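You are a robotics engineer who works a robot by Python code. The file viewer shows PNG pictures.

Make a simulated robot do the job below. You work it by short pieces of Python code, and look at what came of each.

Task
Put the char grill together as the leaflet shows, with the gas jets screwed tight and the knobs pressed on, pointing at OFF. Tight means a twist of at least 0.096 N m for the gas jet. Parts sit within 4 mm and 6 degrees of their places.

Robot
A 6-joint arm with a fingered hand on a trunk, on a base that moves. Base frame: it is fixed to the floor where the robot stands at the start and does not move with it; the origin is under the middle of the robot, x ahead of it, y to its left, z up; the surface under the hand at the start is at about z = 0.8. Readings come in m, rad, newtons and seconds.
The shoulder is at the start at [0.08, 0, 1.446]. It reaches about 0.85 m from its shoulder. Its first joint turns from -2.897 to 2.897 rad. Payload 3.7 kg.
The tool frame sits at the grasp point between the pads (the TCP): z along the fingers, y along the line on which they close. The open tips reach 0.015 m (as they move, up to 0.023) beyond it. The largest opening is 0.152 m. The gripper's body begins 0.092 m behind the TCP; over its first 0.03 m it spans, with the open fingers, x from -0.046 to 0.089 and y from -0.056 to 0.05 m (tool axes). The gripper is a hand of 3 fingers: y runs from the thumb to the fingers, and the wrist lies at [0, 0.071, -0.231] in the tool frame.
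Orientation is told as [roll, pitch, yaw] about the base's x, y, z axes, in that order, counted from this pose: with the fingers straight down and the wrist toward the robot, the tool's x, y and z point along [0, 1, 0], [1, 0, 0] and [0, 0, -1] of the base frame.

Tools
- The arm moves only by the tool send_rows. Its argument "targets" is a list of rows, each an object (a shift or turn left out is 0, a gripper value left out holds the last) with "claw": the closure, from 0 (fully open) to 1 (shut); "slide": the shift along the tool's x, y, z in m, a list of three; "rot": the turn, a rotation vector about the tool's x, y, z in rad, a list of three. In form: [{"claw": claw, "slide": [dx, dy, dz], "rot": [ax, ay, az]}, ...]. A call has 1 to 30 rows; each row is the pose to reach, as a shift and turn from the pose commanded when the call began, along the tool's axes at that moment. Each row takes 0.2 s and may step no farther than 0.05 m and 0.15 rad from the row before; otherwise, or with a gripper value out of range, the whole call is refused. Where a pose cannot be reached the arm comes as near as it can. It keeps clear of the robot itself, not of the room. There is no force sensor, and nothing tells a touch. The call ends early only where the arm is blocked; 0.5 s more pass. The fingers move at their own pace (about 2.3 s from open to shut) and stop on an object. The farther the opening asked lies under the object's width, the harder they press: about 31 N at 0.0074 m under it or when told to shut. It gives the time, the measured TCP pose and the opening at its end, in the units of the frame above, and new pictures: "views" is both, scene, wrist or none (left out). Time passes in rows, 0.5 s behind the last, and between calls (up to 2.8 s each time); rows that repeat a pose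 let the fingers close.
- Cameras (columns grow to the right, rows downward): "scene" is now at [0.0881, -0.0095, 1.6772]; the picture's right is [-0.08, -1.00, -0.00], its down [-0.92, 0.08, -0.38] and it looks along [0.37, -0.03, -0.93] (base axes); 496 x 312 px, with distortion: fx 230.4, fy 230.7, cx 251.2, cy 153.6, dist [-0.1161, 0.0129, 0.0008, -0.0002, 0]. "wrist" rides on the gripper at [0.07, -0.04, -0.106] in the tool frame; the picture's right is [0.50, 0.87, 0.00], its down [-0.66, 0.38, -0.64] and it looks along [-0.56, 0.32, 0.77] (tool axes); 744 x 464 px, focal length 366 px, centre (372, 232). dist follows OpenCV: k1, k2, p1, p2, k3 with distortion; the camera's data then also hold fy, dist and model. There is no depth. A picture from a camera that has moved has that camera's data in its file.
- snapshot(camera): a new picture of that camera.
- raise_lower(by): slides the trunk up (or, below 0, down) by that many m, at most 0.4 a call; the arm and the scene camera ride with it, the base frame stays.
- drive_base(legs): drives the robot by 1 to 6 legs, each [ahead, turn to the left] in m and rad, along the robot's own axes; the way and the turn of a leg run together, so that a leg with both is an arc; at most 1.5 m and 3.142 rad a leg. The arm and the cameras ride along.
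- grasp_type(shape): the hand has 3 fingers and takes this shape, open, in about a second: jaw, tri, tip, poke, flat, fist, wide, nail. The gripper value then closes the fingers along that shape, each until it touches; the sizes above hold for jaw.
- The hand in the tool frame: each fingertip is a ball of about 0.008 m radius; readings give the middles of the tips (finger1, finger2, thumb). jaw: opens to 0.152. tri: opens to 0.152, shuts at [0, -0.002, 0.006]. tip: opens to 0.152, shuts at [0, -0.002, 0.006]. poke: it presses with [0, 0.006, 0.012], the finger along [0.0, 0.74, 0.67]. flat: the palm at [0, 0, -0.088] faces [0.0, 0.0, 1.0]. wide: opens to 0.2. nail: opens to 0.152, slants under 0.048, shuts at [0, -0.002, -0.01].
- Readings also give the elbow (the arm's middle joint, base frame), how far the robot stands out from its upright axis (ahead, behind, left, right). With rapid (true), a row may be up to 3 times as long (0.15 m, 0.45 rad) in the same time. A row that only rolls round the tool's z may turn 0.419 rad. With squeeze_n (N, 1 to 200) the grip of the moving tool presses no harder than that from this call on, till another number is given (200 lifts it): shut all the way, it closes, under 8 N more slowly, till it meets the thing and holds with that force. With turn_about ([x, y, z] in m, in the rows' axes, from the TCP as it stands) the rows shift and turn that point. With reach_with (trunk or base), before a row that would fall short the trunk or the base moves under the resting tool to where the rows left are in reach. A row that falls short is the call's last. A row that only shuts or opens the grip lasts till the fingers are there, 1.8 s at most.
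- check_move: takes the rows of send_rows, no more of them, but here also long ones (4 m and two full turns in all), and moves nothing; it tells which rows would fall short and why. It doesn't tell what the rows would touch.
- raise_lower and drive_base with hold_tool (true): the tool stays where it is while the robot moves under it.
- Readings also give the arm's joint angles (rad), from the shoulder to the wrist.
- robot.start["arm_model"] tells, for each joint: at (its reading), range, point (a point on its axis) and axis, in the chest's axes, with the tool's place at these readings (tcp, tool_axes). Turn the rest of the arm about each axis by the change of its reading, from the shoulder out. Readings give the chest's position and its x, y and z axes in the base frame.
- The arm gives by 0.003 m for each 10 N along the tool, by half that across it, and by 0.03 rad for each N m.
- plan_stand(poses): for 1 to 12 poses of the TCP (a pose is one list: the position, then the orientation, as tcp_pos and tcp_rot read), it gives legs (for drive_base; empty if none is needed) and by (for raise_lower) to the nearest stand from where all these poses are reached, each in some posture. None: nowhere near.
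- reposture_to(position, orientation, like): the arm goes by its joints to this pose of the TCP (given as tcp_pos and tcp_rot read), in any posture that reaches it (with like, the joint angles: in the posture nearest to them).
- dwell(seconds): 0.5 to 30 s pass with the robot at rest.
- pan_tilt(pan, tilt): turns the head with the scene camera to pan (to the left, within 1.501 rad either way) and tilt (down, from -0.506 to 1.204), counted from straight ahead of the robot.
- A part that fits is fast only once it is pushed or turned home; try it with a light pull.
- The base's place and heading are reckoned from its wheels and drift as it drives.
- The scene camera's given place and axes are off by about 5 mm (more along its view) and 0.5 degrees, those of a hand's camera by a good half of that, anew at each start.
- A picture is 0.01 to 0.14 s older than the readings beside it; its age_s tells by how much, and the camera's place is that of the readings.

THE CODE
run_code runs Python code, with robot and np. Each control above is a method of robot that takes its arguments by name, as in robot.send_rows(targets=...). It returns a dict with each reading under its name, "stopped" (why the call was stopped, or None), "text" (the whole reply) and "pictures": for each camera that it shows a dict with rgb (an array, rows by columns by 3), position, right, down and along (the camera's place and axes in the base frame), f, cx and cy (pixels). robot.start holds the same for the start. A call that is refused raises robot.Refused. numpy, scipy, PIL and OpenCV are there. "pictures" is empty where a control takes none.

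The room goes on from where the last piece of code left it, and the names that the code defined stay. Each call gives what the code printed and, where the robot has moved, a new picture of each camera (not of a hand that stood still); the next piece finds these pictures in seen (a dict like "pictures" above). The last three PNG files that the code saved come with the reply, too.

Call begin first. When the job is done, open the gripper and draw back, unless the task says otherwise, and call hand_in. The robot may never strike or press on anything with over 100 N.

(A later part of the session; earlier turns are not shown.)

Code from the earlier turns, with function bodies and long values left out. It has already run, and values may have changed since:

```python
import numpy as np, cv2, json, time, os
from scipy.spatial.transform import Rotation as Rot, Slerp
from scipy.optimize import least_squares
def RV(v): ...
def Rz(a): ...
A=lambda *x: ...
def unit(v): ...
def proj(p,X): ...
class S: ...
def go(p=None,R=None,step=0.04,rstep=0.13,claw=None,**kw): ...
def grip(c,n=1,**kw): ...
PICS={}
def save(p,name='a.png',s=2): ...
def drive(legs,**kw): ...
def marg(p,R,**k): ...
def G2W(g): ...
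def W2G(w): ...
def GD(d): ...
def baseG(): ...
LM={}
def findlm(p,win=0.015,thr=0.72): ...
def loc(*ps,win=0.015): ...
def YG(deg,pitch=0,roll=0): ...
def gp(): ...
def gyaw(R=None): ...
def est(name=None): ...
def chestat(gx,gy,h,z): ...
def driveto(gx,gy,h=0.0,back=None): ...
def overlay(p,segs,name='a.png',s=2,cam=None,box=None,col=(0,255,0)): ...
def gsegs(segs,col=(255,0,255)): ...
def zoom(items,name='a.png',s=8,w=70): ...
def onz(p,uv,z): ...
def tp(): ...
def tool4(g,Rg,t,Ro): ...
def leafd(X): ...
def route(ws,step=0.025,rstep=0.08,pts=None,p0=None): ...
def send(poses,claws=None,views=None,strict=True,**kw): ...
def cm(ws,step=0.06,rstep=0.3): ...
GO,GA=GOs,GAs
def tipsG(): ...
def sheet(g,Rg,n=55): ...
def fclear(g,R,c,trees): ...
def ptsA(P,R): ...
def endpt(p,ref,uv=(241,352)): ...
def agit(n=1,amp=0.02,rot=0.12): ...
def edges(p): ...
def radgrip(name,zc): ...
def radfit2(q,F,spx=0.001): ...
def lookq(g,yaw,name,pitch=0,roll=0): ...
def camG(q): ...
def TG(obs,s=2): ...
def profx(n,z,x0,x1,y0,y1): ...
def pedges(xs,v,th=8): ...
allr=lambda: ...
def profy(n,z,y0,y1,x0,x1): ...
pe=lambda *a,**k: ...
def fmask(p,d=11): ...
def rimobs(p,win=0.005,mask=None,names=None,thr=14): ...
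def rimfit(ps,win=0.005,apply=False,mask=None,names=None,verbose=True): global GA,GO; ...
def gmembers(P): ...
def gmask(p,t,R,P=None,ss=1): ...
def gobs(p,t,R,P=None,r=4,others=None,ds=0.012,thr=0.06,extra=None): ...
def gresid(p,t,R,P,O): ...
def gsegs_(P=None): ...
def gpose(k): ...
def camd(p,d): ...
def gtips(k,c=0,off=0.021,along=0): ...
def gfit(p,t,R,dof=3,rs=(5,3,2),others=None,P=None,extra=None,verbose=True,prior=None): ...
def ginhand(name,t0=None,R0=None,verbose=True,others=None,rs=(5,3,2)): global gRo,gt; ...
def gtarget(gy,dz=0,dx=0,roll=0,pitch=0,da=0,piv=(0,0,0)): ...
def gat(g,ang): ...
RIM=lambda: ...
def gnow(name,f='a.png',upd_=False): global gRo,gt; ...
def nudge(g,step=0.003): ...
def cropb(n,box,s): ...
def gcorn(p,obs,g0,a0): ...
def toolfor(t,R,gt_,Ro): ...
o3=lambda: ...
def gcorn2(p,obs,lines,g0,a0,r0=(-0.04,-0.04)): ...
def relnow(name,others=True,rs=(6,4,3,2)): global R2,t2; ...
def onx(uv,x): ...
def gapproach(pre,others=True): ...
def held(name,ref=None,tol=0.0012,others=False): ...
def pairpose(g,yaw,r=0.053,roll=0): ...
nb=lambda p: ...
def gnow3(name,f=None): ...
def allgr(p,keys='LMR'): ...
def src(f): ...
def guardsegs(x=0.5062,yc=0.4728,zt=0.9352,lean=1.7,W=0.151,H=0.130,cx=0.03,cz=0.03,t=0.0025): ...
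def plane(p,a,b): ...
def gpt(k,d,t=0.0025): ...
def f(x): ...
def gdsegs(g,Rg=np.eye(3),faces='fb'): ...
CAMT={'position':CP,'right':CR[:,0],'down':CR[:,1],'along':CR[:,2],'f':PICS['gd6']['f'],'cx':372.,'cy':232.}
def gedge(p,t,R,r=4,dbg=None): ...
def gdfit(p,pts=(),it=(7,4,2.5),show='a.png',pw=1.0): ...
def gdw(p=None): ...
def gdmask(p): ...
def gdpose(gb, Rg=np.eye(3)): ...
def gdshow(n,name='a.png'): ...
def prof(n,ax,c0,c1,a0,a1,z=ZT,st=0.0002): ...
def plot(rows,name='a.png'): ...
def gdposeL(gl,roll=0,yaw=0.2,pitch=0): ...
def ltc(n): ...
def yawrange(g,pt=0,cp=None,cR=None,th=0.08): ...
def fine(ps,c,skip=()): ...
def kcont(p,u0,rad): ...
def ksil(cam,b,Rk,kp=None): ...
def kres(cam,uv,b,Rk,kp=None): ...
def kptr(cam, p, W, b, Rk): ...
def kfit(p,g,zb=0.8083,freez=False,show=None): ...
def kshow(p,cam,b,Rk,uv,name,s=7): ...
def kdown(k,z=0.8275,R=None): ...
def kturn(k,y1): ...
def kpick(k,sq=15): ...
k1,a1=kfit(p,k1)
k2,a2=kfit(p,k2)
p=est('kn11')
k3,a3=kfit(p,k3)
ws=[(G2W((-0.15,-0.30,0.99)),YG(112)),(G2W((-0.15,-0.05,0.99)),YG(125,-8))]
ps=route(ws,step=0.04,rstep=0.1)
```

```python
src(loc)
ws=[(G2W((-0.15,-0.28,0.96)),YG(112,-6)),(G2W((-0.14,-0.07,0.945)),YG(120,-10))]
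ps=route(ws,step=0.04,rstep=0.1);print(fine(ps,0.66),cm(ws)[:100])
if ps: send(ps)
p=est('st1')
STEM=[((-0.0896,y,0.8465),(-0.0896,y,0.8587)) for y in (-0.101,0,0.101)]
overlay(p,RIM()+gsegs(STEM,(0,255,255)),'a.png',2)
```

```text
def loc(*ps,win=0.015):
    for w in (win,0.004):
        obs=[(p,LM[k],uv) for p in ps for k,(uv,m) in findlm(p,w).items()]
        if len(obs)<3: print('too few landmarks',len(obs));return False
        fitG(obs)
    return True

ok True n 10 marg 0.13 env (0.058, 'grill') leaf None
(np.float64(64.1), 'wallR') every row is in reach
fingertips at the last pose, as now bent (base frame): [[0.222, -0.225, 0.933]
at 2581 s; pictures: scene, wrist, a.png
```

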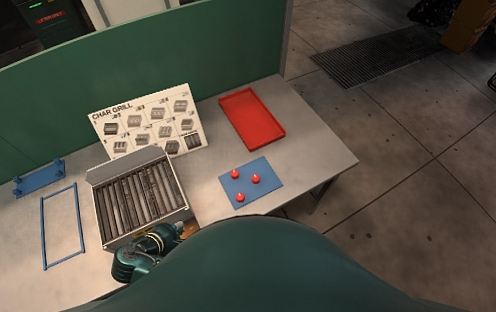

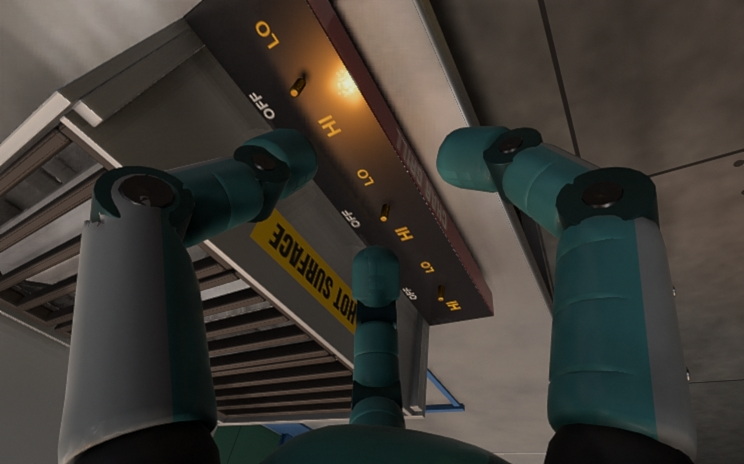

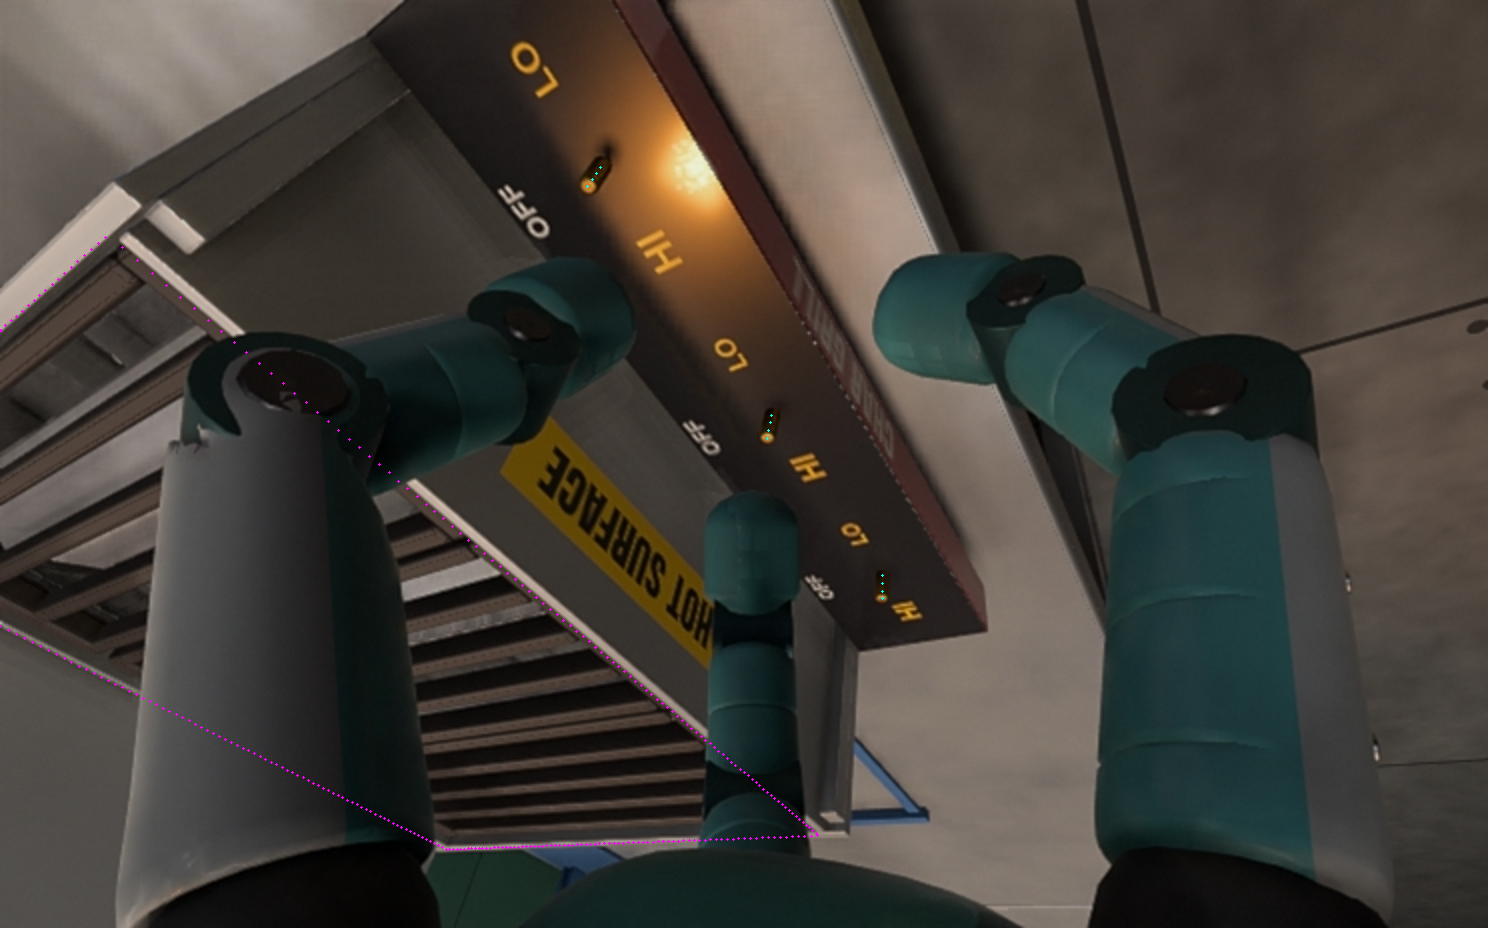

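```python
print({k:np.round(v,4).tolist() for k,v in LM.items()});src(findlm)
loc(PICS['st1'],win=0.005);print(findlm(PICS['st1'],0.004))
def kR(theta,yw,pt=-6): return Rz(GA)@Rz(np.radians(theta))@Rz(-GA)@YG(yw,pt)
def tcpfor(c,R): return G2W(c)-R@A(0,0,0.006)
R_=kR(a2[0],120)
ws=[(G2W((-0.13,-0.25,0.945)),YG(112,-6)),(G2W((k2[0],k2[1],0.90)),R_),(tcpfor((k2[0],k2[1],0.858),R_),R_)]
ps=route(ws,step=0.035,rstep=0.1);print(fine(ps,0.66),cm(ws)[:100])
if ps: send(ps)
p=est('kn12');k2,a2=kfit(p,k2,show='a.png');kfit(p,k2,freez=True)
```

```text
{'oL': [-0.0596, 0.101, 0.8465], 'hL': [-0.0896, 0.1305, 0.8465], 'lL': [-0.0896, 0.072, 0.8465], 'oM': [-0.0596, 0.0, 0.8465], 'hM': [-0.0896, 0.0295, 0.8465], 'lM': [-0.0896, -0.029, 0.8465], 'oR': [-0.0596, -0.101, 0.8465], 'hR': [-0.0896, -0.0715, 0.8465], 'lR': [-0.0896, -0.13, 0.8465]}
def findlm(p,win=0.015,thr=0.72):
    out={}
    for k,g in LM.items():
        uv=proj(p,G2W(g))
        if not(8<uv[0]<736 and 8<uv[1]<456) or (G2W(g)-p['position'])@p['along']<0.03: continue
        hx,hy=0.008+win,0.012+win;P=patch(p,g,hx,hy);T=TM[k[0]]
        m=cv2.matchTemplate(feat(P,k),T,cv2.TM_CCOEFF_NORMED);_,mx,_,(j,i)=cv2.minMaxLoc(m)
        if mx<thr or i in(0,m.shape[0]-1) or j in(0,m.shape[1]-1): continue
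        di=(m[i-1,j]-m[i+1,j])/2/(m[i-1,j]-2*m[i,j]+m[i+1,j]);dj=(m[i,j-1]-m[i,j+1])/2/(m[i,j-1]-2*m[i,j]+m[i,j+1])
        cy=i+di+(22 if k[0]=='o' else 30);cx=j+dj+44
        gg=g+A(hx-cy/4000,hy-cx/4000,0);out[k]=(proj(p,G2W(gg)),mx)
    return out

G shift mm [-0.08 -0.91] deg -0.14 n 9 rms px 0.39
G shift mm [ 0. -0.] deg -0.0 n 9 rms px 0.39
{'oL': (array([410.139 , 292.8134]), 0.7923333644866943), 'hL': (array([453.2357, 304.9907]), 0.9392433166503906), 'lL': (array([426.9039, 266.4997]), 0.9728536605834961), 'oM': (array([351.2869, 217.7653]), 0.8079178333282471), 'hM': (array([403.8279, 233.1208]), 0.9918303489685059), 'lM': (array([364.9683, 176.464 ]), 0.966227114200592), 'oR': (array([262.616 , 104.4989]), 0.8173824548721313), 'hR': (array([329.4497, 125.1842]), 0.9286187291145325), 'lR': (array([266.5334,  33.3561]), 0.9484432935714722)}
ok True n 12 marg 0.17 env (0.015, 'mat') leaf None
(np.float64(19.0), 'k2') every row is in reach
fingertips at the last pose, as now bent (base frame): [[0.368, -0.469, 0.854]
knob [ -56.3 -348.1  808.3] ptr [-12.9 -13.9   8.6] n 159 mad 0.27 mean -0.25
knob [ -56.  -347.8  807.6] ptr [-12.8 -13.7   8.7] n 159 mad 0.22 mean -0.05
at 2584 s; pictures: scene, wrist, a.png
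```

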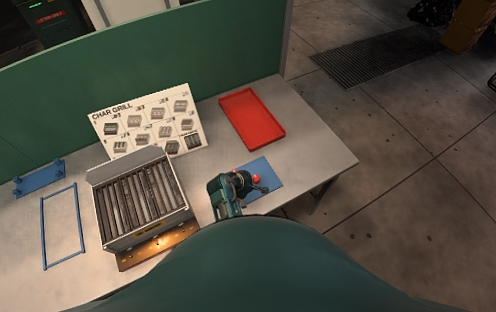

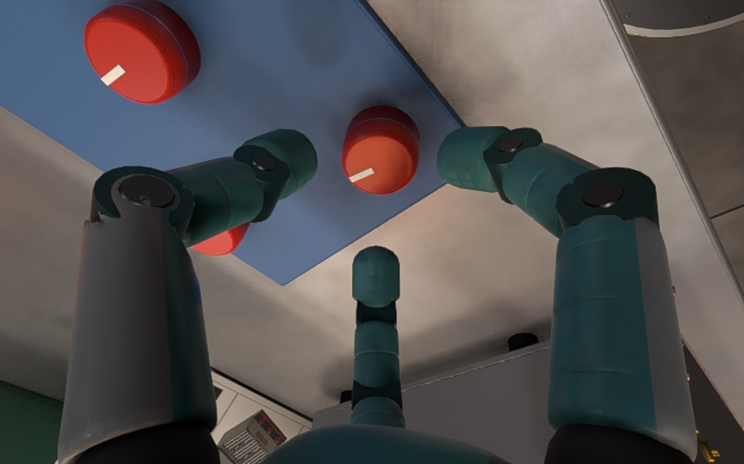

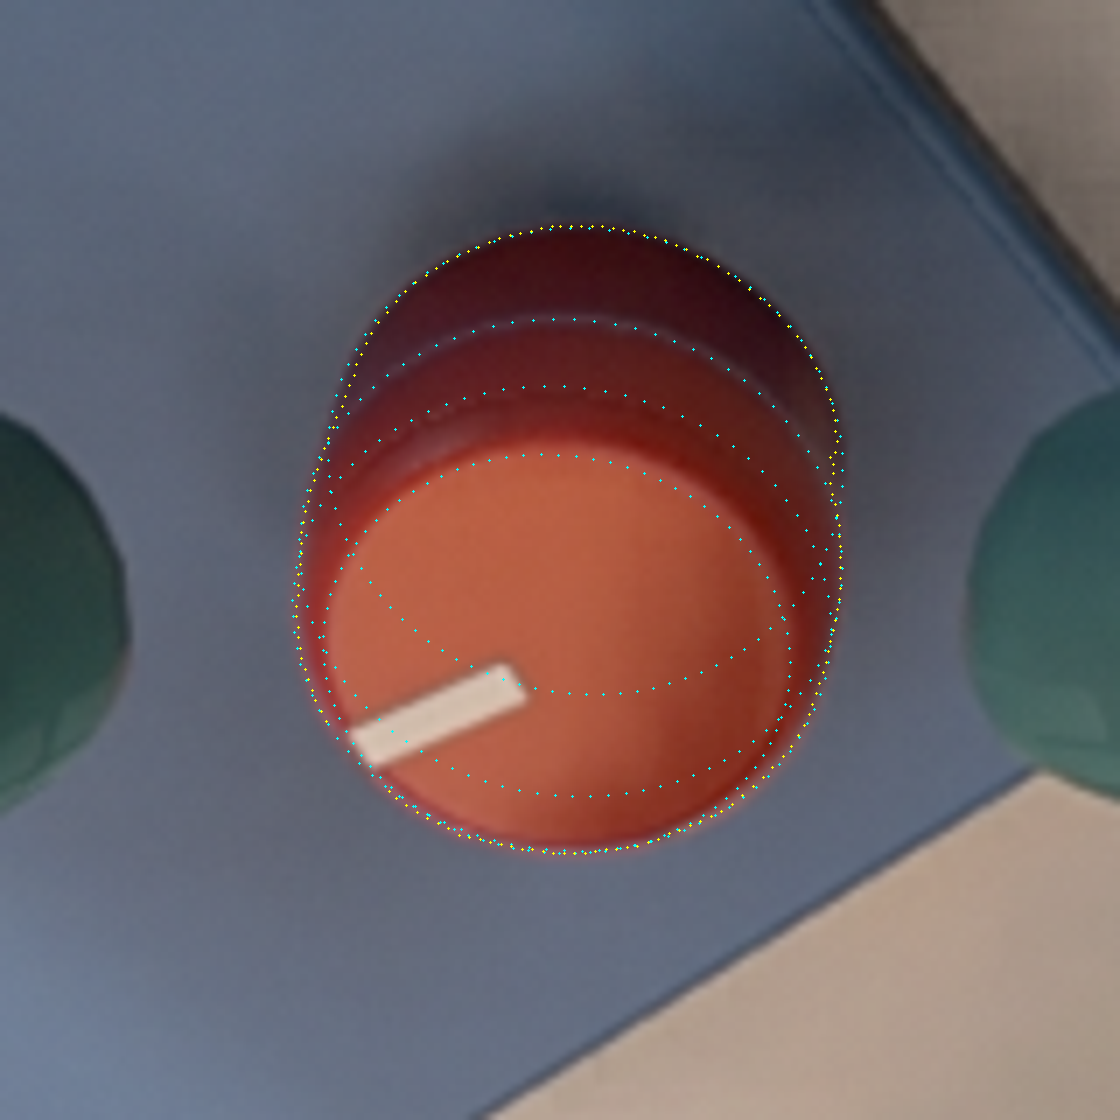

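```python
def kgrab(k,a,yw,tag):
    R_=kR(a,yw);grip(0.69)
    tgt=lambda z:W2G(tcpfor((k[0],k[1],z),R_))
    off=W2G(S.pc)-gp()/1000;go(G2W(tgt(0.836)+off),R_,step=0.008,rstep=0.03)
    off=W2G(S.pc)-gp()/1000;go(G2W(tgt(0.8228)+off),R_,step=0.003,rstep=0.03);print('at',gp(),'want',(tgt(0.8228)*1000).round(1),tipsG())
    p=est(tag+'a');b,an=kfit(p,k);kfit(p,k,freez=True)
    grip(1.0,3,squeeze_n=25);print(tp());p=est(tag+'b')
    Rk=Rz(GA+np.radians(an[0]));KH[:]=[p['tR'].T@(G2W(b)-p['tp']),p['tR'].T@Rk];print('in hand before closing',(KH[0]*1000).round(1))
    go(S.pc+A(0,0,0.02),S.Rc,step=0.004);p=est(tag+'c');print(tp())
KH=[None,None]
def khfit(p,show=None,tiltsd=0.03,upd=True):
    t,R=KH;cam=CAMT;u0=proj(cam,t+R[:,2]*0.012);uv,W=kcont(p,u0,75)
    def f(x):
        RR=R@RV(A(x[3],x[4],0));tt=t+x[:3]+(R[:,2]-RR[:,2])*0.013
        return np.r_[kres(cam,uv,tt,RR)*0.4,x[3:]/tiltsd*0.4,(x[:3]@R[:,2])/0.002*0.4]
    s=least_squares(f,np.zeros(5),x_scale=0.001,loss='soft_l1',f_scale=0.3);x=s.x;RR=R@RV(A(x[3],x[4],0));tt=t+x[:3]+(R[:,2]-RR[:,2])*0.013
    an=kptr(cam,p,W,tt,RR);RR=RR@Rz(np.radians(an[0]))
    print('in hand',(tt*1000).round(2),'dtilt',np.degrees(x[3:]).round(1),'dptr',np.round(an,1),'mad',(np.median(np.abs(s.fun))/0.4).round(2),len(uv),'axis@tips',((tt+RR[:,2]*((0.006-tt[2])/RR[2,2]))*1000).round(1))
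    if upd: KH[:]=[tt,RR]
    if show: kshow(p,cam,tt,RR,uv,show)
    return tt,RR
kgrab(k2,a2[0],120,'kM')
for n in 'abc': khfit(PICS['kM'+n],upd=False,show='a.png' if n=='a' else 'b.png')
```

```text
at [ -57.6 -345.5  828.6] want [ -56.9 -347.9  828.8] [[-86.8, -338.1, 818.8], [-36.0, -322.2, 824.8], [-47.6, -375.4, 824.2]]
knob [ -56.6 -348.4  808.3] ptr [-13.  -13.8   8.7] n 198 mad 0.49 mean -0.89
knob [ -56.2 -348.1  807.5] ptr [-12.9 -13.    8.9] n 198 mad 0.48 mean -0.56
([[20.4, 12.4, 6.3], [-17.8, 10.3, 4.8], [0.9, -23.2, 5.6]], 30.8)
in hand before closing [ 2.  -1.6 20.4]
([[20.4, 12.4, 6.3], [-17.3, 11.0, 5.0], [0.9, -23.2, 5.6]], 30.4)
in hand [ 1.03 -1.46 21.12] dtilt [-0.2 -2.1] dptr [-1.5 -1.7  9.1] mad 0.58 198 axis@tips [ 0.1 -2.   6. ]
in hand [ 2.32  0.19 19.85] dtilt [0.1 0.5] dptr [2.4 1.5 8.7] mad 0.17 95 axis@tips [ 1.  -0.7  6. ]
in hand [ 2.27  1.21 19.87] dtilt [4.8 2.1] dptr [3.3 9.2 8.8] mad 0.29 106 axis@tips [ 1.1 -0.9  6. ]
at 2590 s; pictures: scene, wrist, a.png, b.png
```

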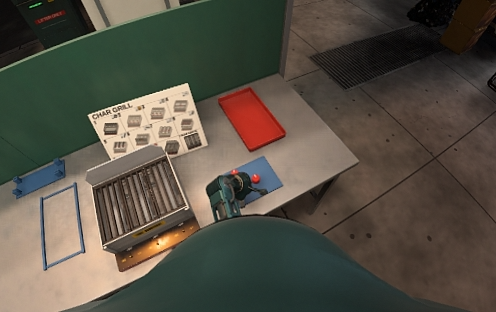

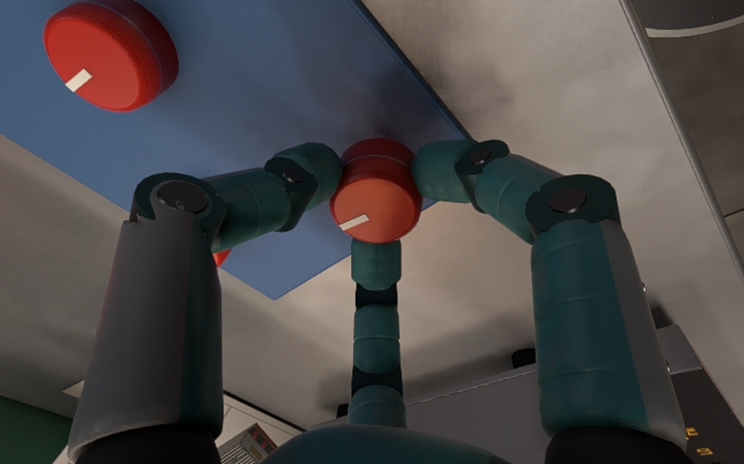

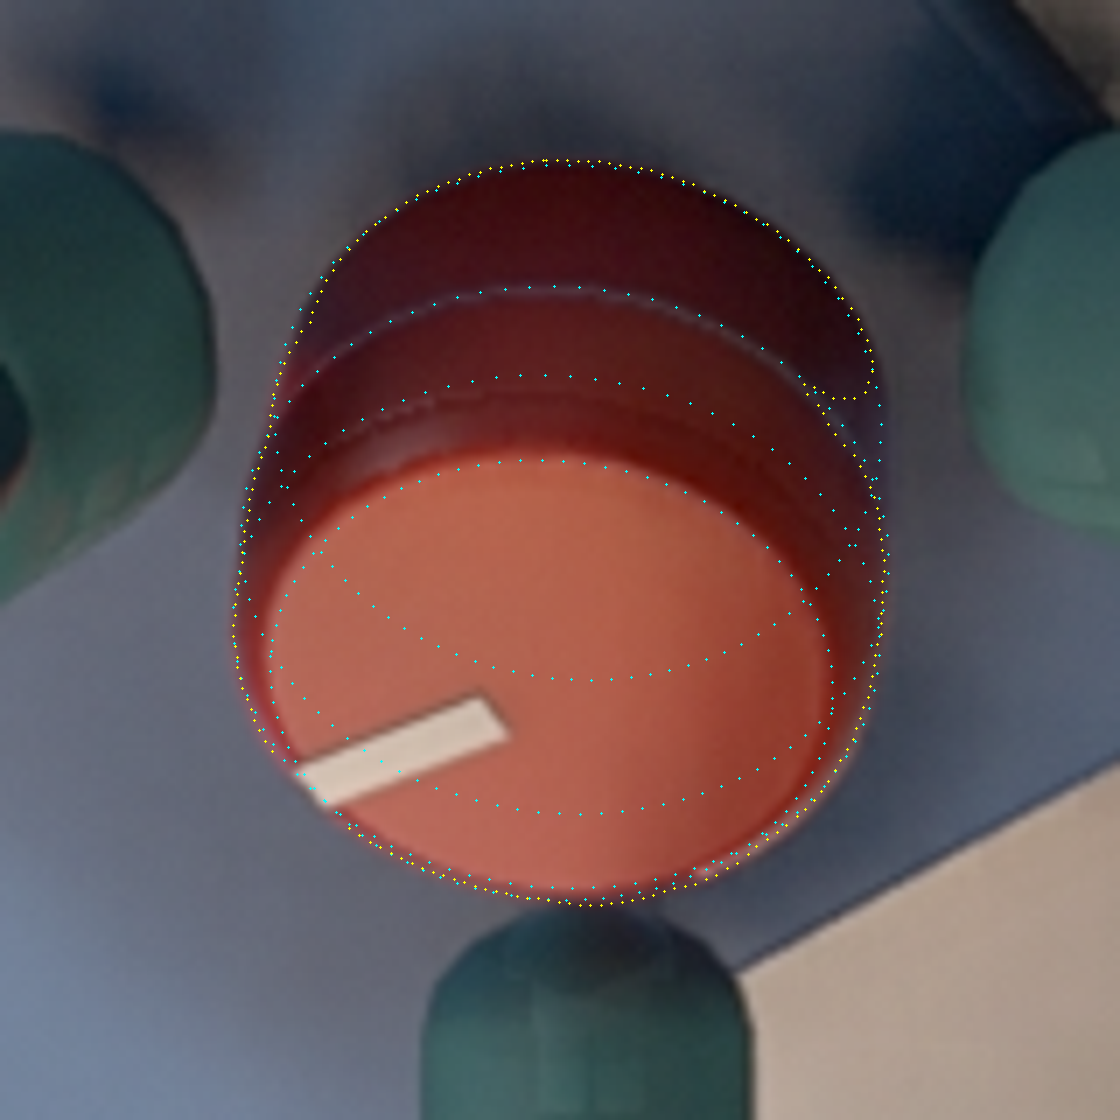

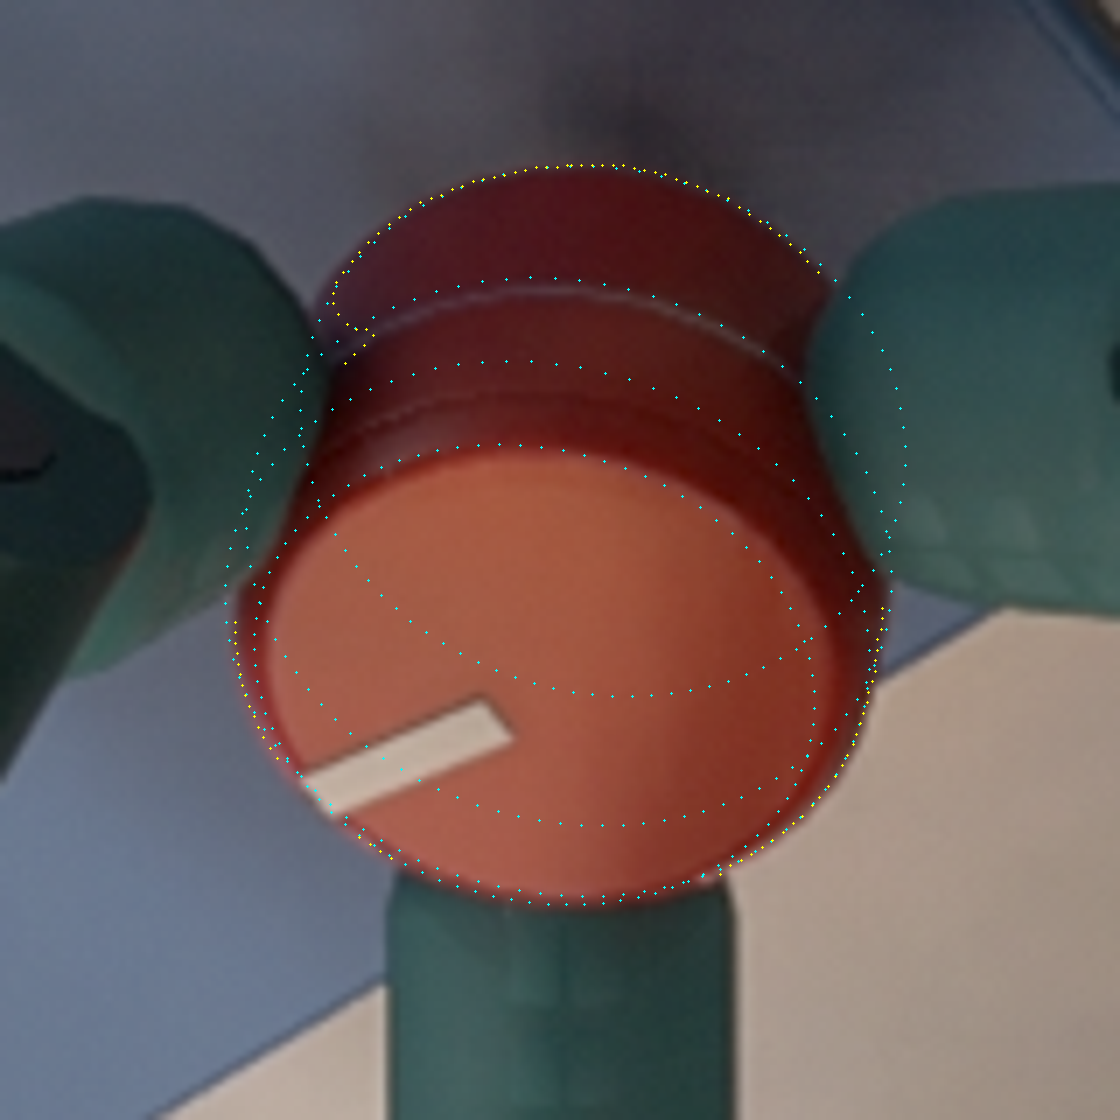

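```python
KC=dict(bot=[0.0178,0.0],step=[0.0176,0.0130],top=[0.0149,0.0232],sh=[0.0171,0.0205])
def kedges(p,cam,b,Rk,r=3.5):
    rgb=cv2.GaussianBlur(p['rgb'].astype(np.float32),(0,0),0.5)
    green=cv2.dilate(((rgb[...,1]>rgb[...,0]+6)&(rgb[...,1]>rgb[...,2]-4)).astype(np.uint8),np.ones((5,5)))>0
    white=cv2.dilate(((rgb[...,1]>110)&(rgb[...,1]>0.8*rgb[...,0])&(rgb[...,0]>170)).astype(np.uint8),np.ones((7,7)))>0
    red=(rgb[...,0]-0.5*(rgb[...,1]+rgb[...,2]));lum=rgb[...,1]+rgb[...,2]
    c=Rk.T@(cam['position']-b);a0=np.arctan2(c[1],c[0]);O=[];s=np.arange(-r,r+.01,0.1)
    for k,angs in (('bot',np.arange(-42,43,4)),('step',np.arange(-42,43,4)),('top',np.arange(-100,101,5)),('sh',np.r_[np.arange(-176,-88,4),np.arange(92,181,4)])):
        rr,z=KC[k]
        for a in a0+np.radians(angs):
            X=A(rr*np.cos(a),rr*np.sin(a),z);u=proj(cam,b+Rk@X);tn=unit(proj(cam,b+Rk@(X+A(-np.sin(a),np.cos(a),0)*0.0005))-u);nr=A(-tn[1],tn[0])
            if nr@(u-proj(cam,b+Rk@A(0,0,z)))<0: nr=-nr
            if not(6<u[0]<738 and 6<u[1]<458) or white[int(u[1]),int(u[0])]: continue
            if k!='sh' and green[int(u[1]),int(u[0])]: continue
            im={'bot':red,'sh':red,'step':lum,'top':lum}[k]
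            pr=np.mean([cv2.remap(im,(u[0]+j*tn[0]+s*nr[0]).astype(np.float32)[None],(u[1]+j*tn[1]+s*nr[1]).astype(np.float32)[None],cv2.INTER_CUBIC)[0] for j in (-1,0,1)],0)
            if k=='step': d=np.convolve(pr,np.r_[-np.ones(6)/12,np.zeros(6),np.ones(7)/7,np.zeros(6),-np.ones(6)/12],'same');d[:15]=0;d[-15:]=0
            else: d=-np.convolve(np.gradient(pr)*10,np.ones(7)/7,'same');d[:4]=0;d[-4:]=0
            i=np.argmax(d)
            if d[i]>2 and (16 if k=='step' else 5)<i<len(s)-(17 if k=='step' else 6): O.append((k,a,u+s[i]*nr,nr))
    return O
def kerr(cam,O,b,Rk,kc=None):
    kc=kc or KC;X=np.array([[kc[k][0]*np.cos(a),kc[k][0]*np.sin(a),kc[k][1]] for k,a,u,n in O])
    return ((proj(cam,b+X@Rk.T)-np.array([o[2] for o in O]))*np.array([o[3] for o in O])).sum(1)
import io,contextlib
cal=[('kn1',(0.047,-0.3795)),('kn4',(0.045,-0.377)),('kn5',(0.046,-0.378)),('kn6',(-0.06,-0.352)),('kn10',(0.011,-0.478)),('kn12',(-0.056,-0.348)),('kMa',(-0.056,-0.348))]
B=[]
for n,g in cal:
    with contextlib.redirect_stdout(io.StringIO()): b,an=kfit(PICS[n],W2G(onz(PICS[n],(376,160 if n!='kMa' else 190),0.82)*1.0 if False else G2W((g[0],g[1],0)))) if n in('kn12','kMa') else (None,None)
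    if b is None:
        p=PICS[n];u=A(374,158);d=p['along']+p['right']*(u[0]-372)/p['f']+p['down']*(u[1]-232)/p['f'];X=p['position']+d*(0.821-p['position'][2])/d[2]
        with contextlib.redirect_stdout(io.StringIO()): b,an=kfit(p,W2G(X))
    B.append(G2W(b))
for it in range(3):
    OO=[kedges(PICS[n],PICS[n],B[i],np.eye(3)) for i,(n,g) in enumerate(cal)]
    def f(x):
        kc=dict(bot=[x[0],0],step=[x[1],x[2]],top=[x[3],x[4]],sh=[x[5],x[6]])
        return np.r_[np.concatenate([kerr(PICS[n],OO[i],B[i]+x[7+3*i:10+3*i],np.eye(3),kc) for i,(n,g) in enumerate(cal)]),[(B[i][2]+x[9+3*i]-0.8083)/0.0007 for i in range(len(cal))],(x[0]-x[1])/0.0003]
    s=least_squares(f,np.r_[KC['bot'][0],KC['step'],KC['top'],KC['sh'],np.zeros(3*len(cal))],x_scale=0.001,loss='soft_l1',f_scale=0.3);x=s.x
    KC=dict(bot=[x[0],0],step=[x[1],x[2]],top=[x[3],x[4]],sh=[x[5],x[6]]);B=[B[i]+x[7+3*i:10+3*i] for i in range(len(cal))]
    print({k:(np.array(v)*1000).round(2).tolist() for k,v in KC.items()},np.median(np.abs(s.fun)).round(2),[len(o) for o in OO],[round(b[2]*1000,1) for b in B])
def khfit(p,show=None,upd=True,tiltsd=0.05,zsd=0.003):
    t,R=KH;t0,R0_=t,R
    for r in (6,3.5,3):
        O=kedges(p,CAMT,t,R,r)
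        def pose(x):
            RR=R@RV(A(x[3],x[4],0));return t+x[:3]+(R[:,2]-RR[:,2])*0.013,RR
        def f(x):
            tt,RR=pose(x);return np.r_[kerr(CAMT,O,tt,RR),(R0_.T@RR[:,2])[:2]/tiltsd,((tt-t0)@R0_[:,2])/zsd]
        s=least_squares(f,np.zeros(5),x_scale=0.001,loss='soft_l1',f_scale=0.3);t,R=pose(s.x)
    uv,W=kcont(p,proj(CAMT,t+R[:,2]*0.012),75);an=kptr(CAMT,p,W,t,R);R=R@Rz(np.radians(an[0]))
    print('in hand',(t*1000).round(2),'dtilt',np.degrees((R0_.T@R[:,2])[:2]).round(1),'dptr',np.round(an,1),'mad',np.median(np.abs(s.fun)).round(2),{k:sum(o[0]==k for o in O) for k in KC},'axis@tips',((t+R[:,2]*((0.006-t[2])/R[2,2]))*1000).round(1))
    if upd: KH[:]=[t,R]
    if show: kshow(p,CAMT,t,R,np.array([o[2] for o in O]),show)
    return t,R
KP=[tuple(KC[k]) for k in ('bot','step','sh','top')]
for n in 'abc': khfit(PICS['kM'+n],upd=False,show='a.png' if n=='c' else None)
```

```text
{'bot': [17.78, 0.0], 'step': [17.75, 12.88], 'top': [14.46, 22.34], 'sh': [16.64, 20.93]} 0.19 [123, 127, 125, 125, 129, 127, 125] [np.float64(808.4), np.float64(808.9), np.float64(808.2), np.float64(807.9), np.float64(807.7), np.float64(808.4), np.float64(808.5)]
{'bot': [17.84, 0.0], 'step': [17.77, 12.82], 'top': [14.48, 22.23], 'sh': [16.66, 20.81]} 0.19 [123, 125, 125, 125, 128, 126, 125] [np.float64(808.4), np.float64(808.9), np.float64(808.0), np.float64(808.0), np.float64(807.7), np.float64(808.4), np.float64(808.6)]
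{'bot': [17.76, 0.0], 'step': [17.73, 12.9], 'top': [14.46, 22.36], 'sh': [16.63, 20.96]} 0.19 [123, 125, 125, 125, 128, 126, 125] [np.float64(808.4), np.float64(808.9), np.float64(808.1), np.float64(808.0), np.float64(807.8), np.float64(808.4), np.float64(808.6)]
in hand [ 1.92 -1.66 19.94] dtilt [-0.6  0.2] dptr [-0.1  3.6  9.5] mad 0.18 {'bot': 22, 'step': 22, 'top': 41, 'sh': 40} axis@tips [ 0.8 -2.3  6. ]
in hand [ 2.32  0.12 19.15] dtilt [-0.8 -1.1] dptr [1.4 5.6 9.5] mad 0.2 {'bot': 22, 'step': 20, 'top': 41, 'sh': 41} axis@tips [ 1.4 -0.8  6. ]
in hand [ 2.03  0.03 19.59] dtilt [-1.2 -0.9] dptr [1.1 5.8 9.5] mad 0.24 {'bot': 22, 'step': 20, 'top': 41, 'sh': 41} axis@tips [ 1.2 -0.8  6. ]
at 2590 s; pictures: a.png
```

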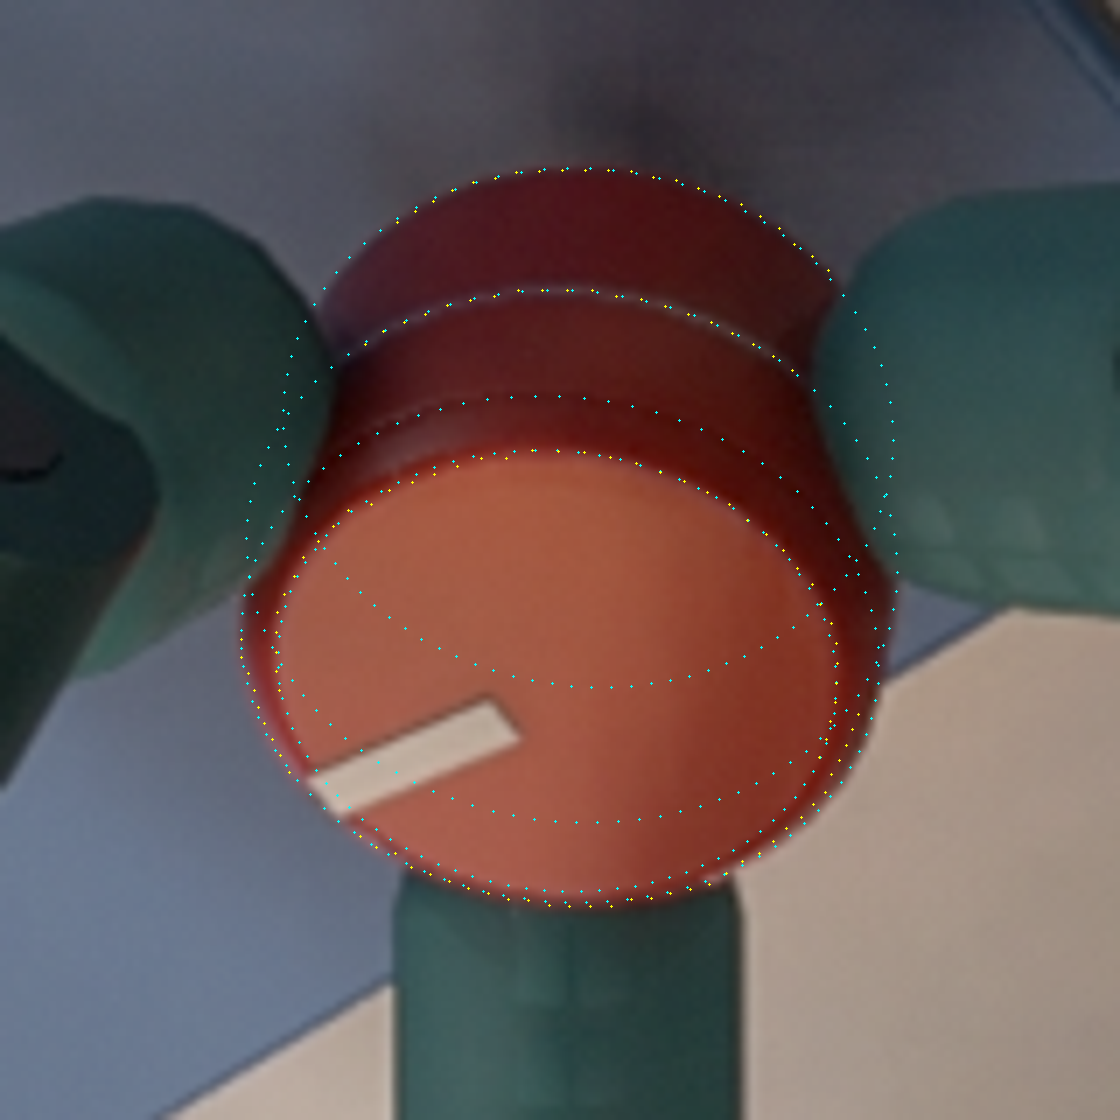

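```python
khfit(PICS['kMc'])
def kpose(g,tilt=None):
    return tool4(A(g),np.eye(3) if tilt is None else tilt,KH[0],KH[1])
def kw(p):
    t,R=KH;Rg=Rz(-GA)@p['tR']@R;return W2G(p['tp']+p['tR']@t),np.degrees(Rot.from_matrix(Rg).as_rotvec())
ws=[kpose((-0.07,-0.33,0.875)),kpose((-0.125,-0.22,0.882)),kpose((-0.125,-0.05,0.882)),kpose((-0.095,0.022,0.872))]
ps=route(ws,step=0.025,rstep=0.06);f_=fine(ps,0.78,skip=('k1','k2','k3'));print(f_,cm(ws)[:100],gyaw(ws[-1][1]))
if ps and f_[0]>5: send(ps)
p=est('kM1');khfit(p,upd=False);print(kw(p),tp()[1]);overlay(p,gsegs(STEM,(0,255,255)),'a.png',2);print({k:(np.round(v[0]-proj(p,G2W(LM[k])),1),round(v[1],2)) for k,v in findlm(p,0.004).items()})
```

```text
in hand [ 2.03  0.03 19.59] dtilt [-1.2 -0.9] dptr [1.1 5.8 9.5] mad 0.24 {'bot': 22, 'step': 20, 'top': 41, 'sh': 41} axis@tips [ 1.2 -0.8  6. ]
ok True n 20 marg 0.19 env (0.007, 'grill') leaf None
(np.float64(17.8), 'panel') every row is in reach
fingertips at the last pose, as now bent (base frame): [[0.251, -0.121, 0.884] 118.76549166267114
in hand [ 2.53 -0.08 19.02] dtilt [0.6 0.5] dptr [0.8 4.9 9.3] mad 0.35 {'bot': 19, 'step': 12, 'top': 41, 'sh': 41} axis@tips [ 1.5 -0.8  6. ]
(array([-0.0945,  0.023 ,  0.8703]), array([-0.2578,  0.0606, -0.1229])) 30.7
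{'hL': (array([-0.8,  1.6]), 0.99), 'lL': (array([-0.5,  2.4]), 0.77), 'lM': (array([0.9, 6. ]), 0.87)}
at 2595 s; pictures: scene, wrist, a.png
```

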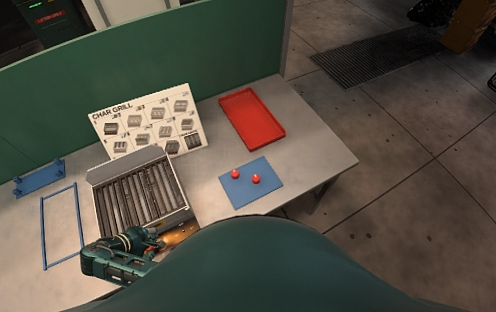

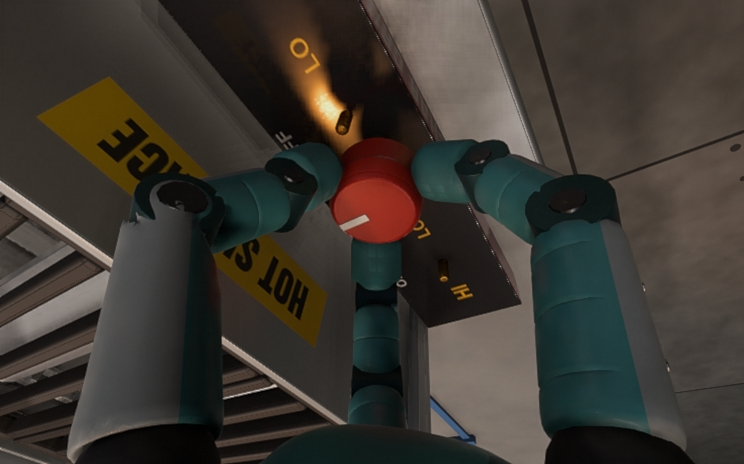

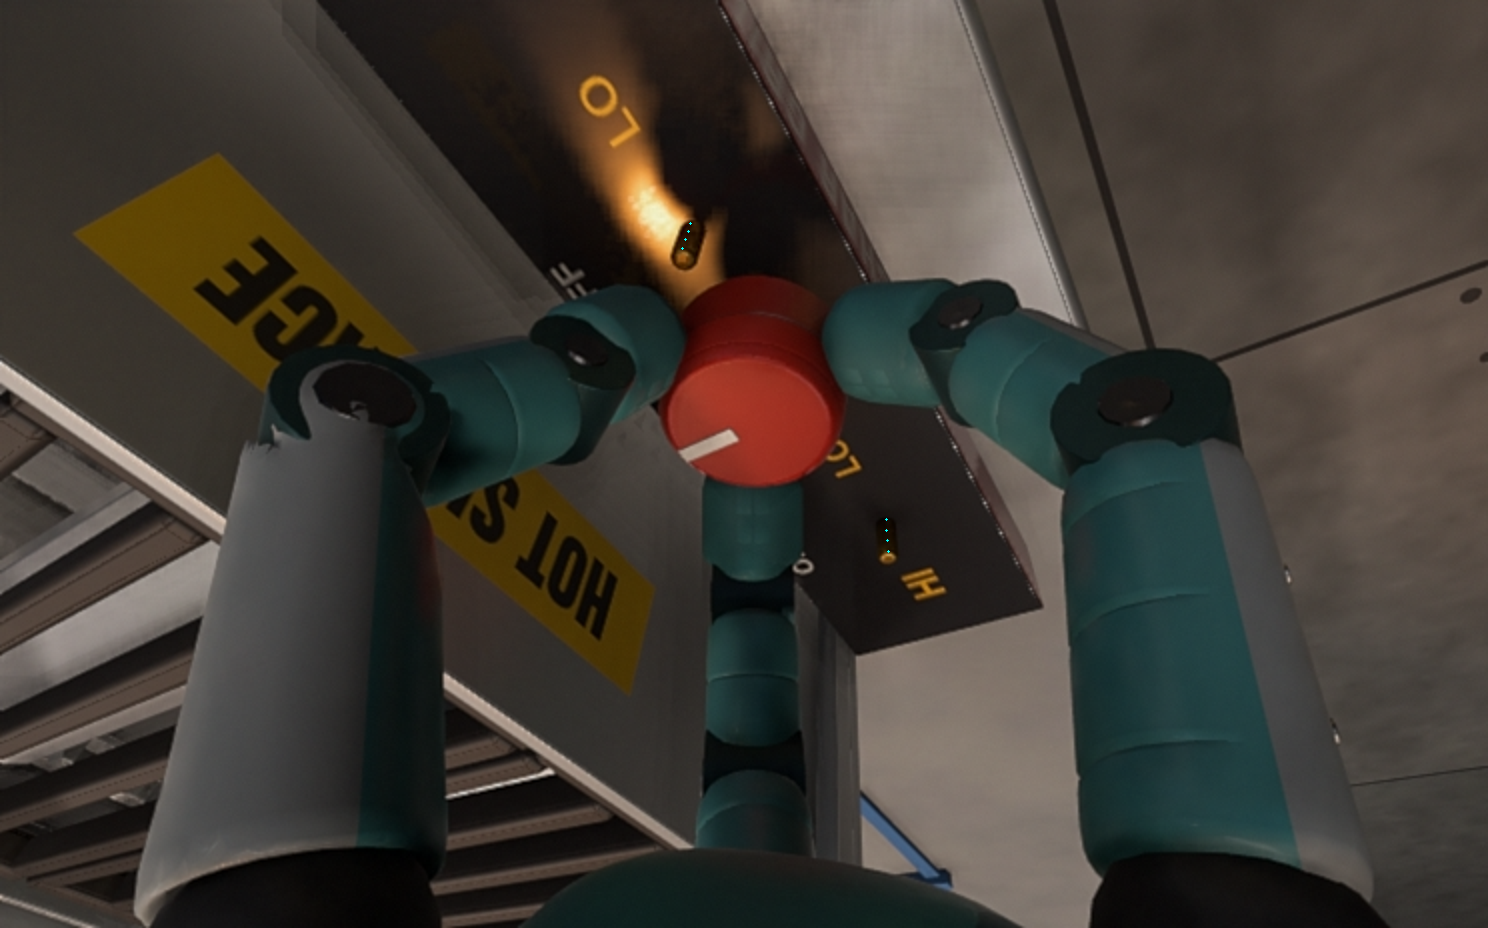

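```python
p=PICS['kM1']
print([proj(p,G2W((-0.0896,y,0.8587))).round(1) for y in (0,0.101)],[proj(p,G2W((-0.0896,y,0.8465))).round(1) for y in (0,0.101)],proj(p,G2W(LM['lM'])).round(1))
p=PICS['st1'];print([proj(p,G2W((-0.0896,y,0.8587))).round(1) for y in (-0.101,0,0.101)])
zoom([('kM1',(343,122)),('kM1',(444,272)),('kM1',(305,55)),('st1',(296,88)),('st1',(385,213)),('st1',(441,294))],'a.png',s=12,w=50)
```

```text
[array([340.9, 123.9]), array([444.1, 275.6])] [array([345.1, 111.4]), array([442.8, 259.7])] [303.3  47.9]
[array([293.7,  91.5]), array([383.4, 218.1]), array([440.5, 298.8])]
at 2595 s; pictures: a.png
```

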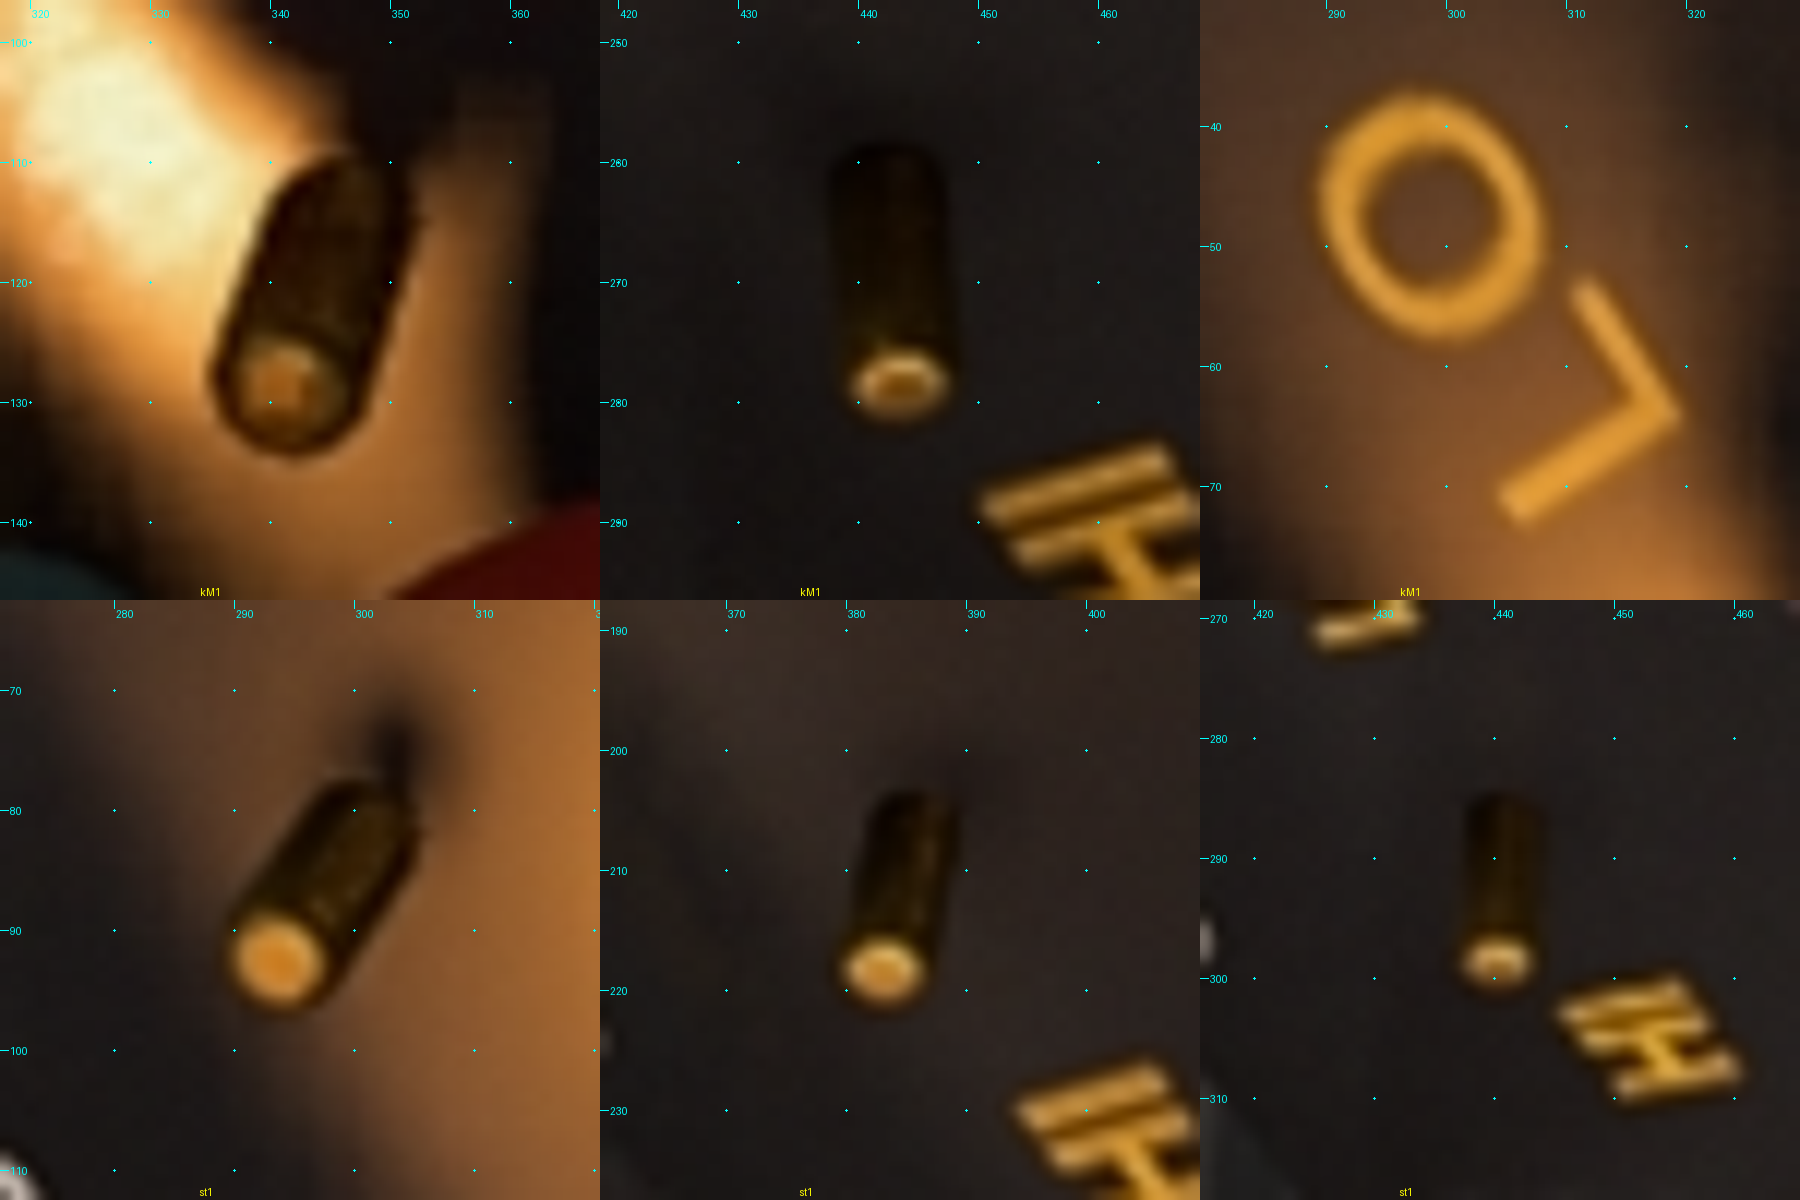

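```python
def kloc(p,extra=(),near=0.0,quiet=False,excl=()):
    L={k:v for k,v in findlm(p,0.005,thr=0.8).items() if k not in excl}
    obs=[(LM[k],v[0],1.0 if abs(LM[k][1]-near)<0.05 else 0.5) for k,v in L.items()]+[(A(g),A(uv),1.5) for g,uv in extra]
    c0=A(-0.0896,near,0)
    def T(x,g): return Rz(x[3])@(A(g)-c0)+c0+x[:3]
    def f(x): return np.r_[np.concatenate([(proj(p,G2W(T(x,g)))-uv)*w/0.4 for g,uv,w in obs]),x[0]/0.004,x[1]/0.004,x[2]/0.0008,x[3]/0.004]
    s=least_squares(f,np.zeros(4),x_scale=0.001);x=s.x
    b,rv=kw(p);b=Rz(-x[3])@(b-c0-x[:3])+c0
    if not quiet: print('lm',list(L),'shift',(x[:3]*1000).round(1),round(np.degrees(x[3]),2),'res',(s.fun[:-4]*0.4).round(1),'| knob-stem',((b-A(-0.0896,near,0))*1000).round(1),'rot',rv.round(1))
    return b
KH[0]=0.5*(KH[0]+A(0.00253,-0.00008,0.01902))
kloc(PICS['kM1']);b=kloc(PICS['kM1'],extra=[((-0.0896,0,0.8587),(341.5,129.0)),((-0.0896,0.101,0.8587),(443.5,278.5))])
def kmove(b,g,step=0.004):
    go(S.pc+GD(A(g)-b),S.Rc,step=step)
kmove(b,(-0.0896,0.0,0.866));p=est('kM2');b=kloc(p)
kmove(b,(-0.0896,0.0,0.862),0.002);p=est('kM3');b=kloc(p);save(p,'a.png',2)
```

```text
lm ['hL', 'lM'] shift [ 1.2  1.9 -0.4] 0.0 res [ 0.   0.2 -0.  -0. ] | knob-stem [ -6.3  20.9 870.9] rot [-0.3  0.1 -0.1]
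lm ['hL', 'lM'] shift [1.  1.9 0.1] -0.08 res [ 0.   0.4  0.1 -0.  -0.1  0.   0.1 -0.2] | knob-stem [ -6.2  20.9 870.5] rot [-0.3  0.1 -0.1]
lm ['hL', 'lL'] shift [1.3 1.4 0.1] -0.01 res [-0.  -0.1  0.   0. ] | knob-stem [ -0.5  -0.6 867.7] rot [-0.  -0.  -0.1]
lm ['hL', 'lL', 'lM'] shift [ 0.4  1.4 -0.4] -0.02 res [ 0.   0.1  0.1  0.1 -0.  -0. ] | knob-stem [ -0.4  -0.1 862.2] rot [-0.  -0.  -0.1]
at 2598 s; pictures: scene, wrist, a.png
```

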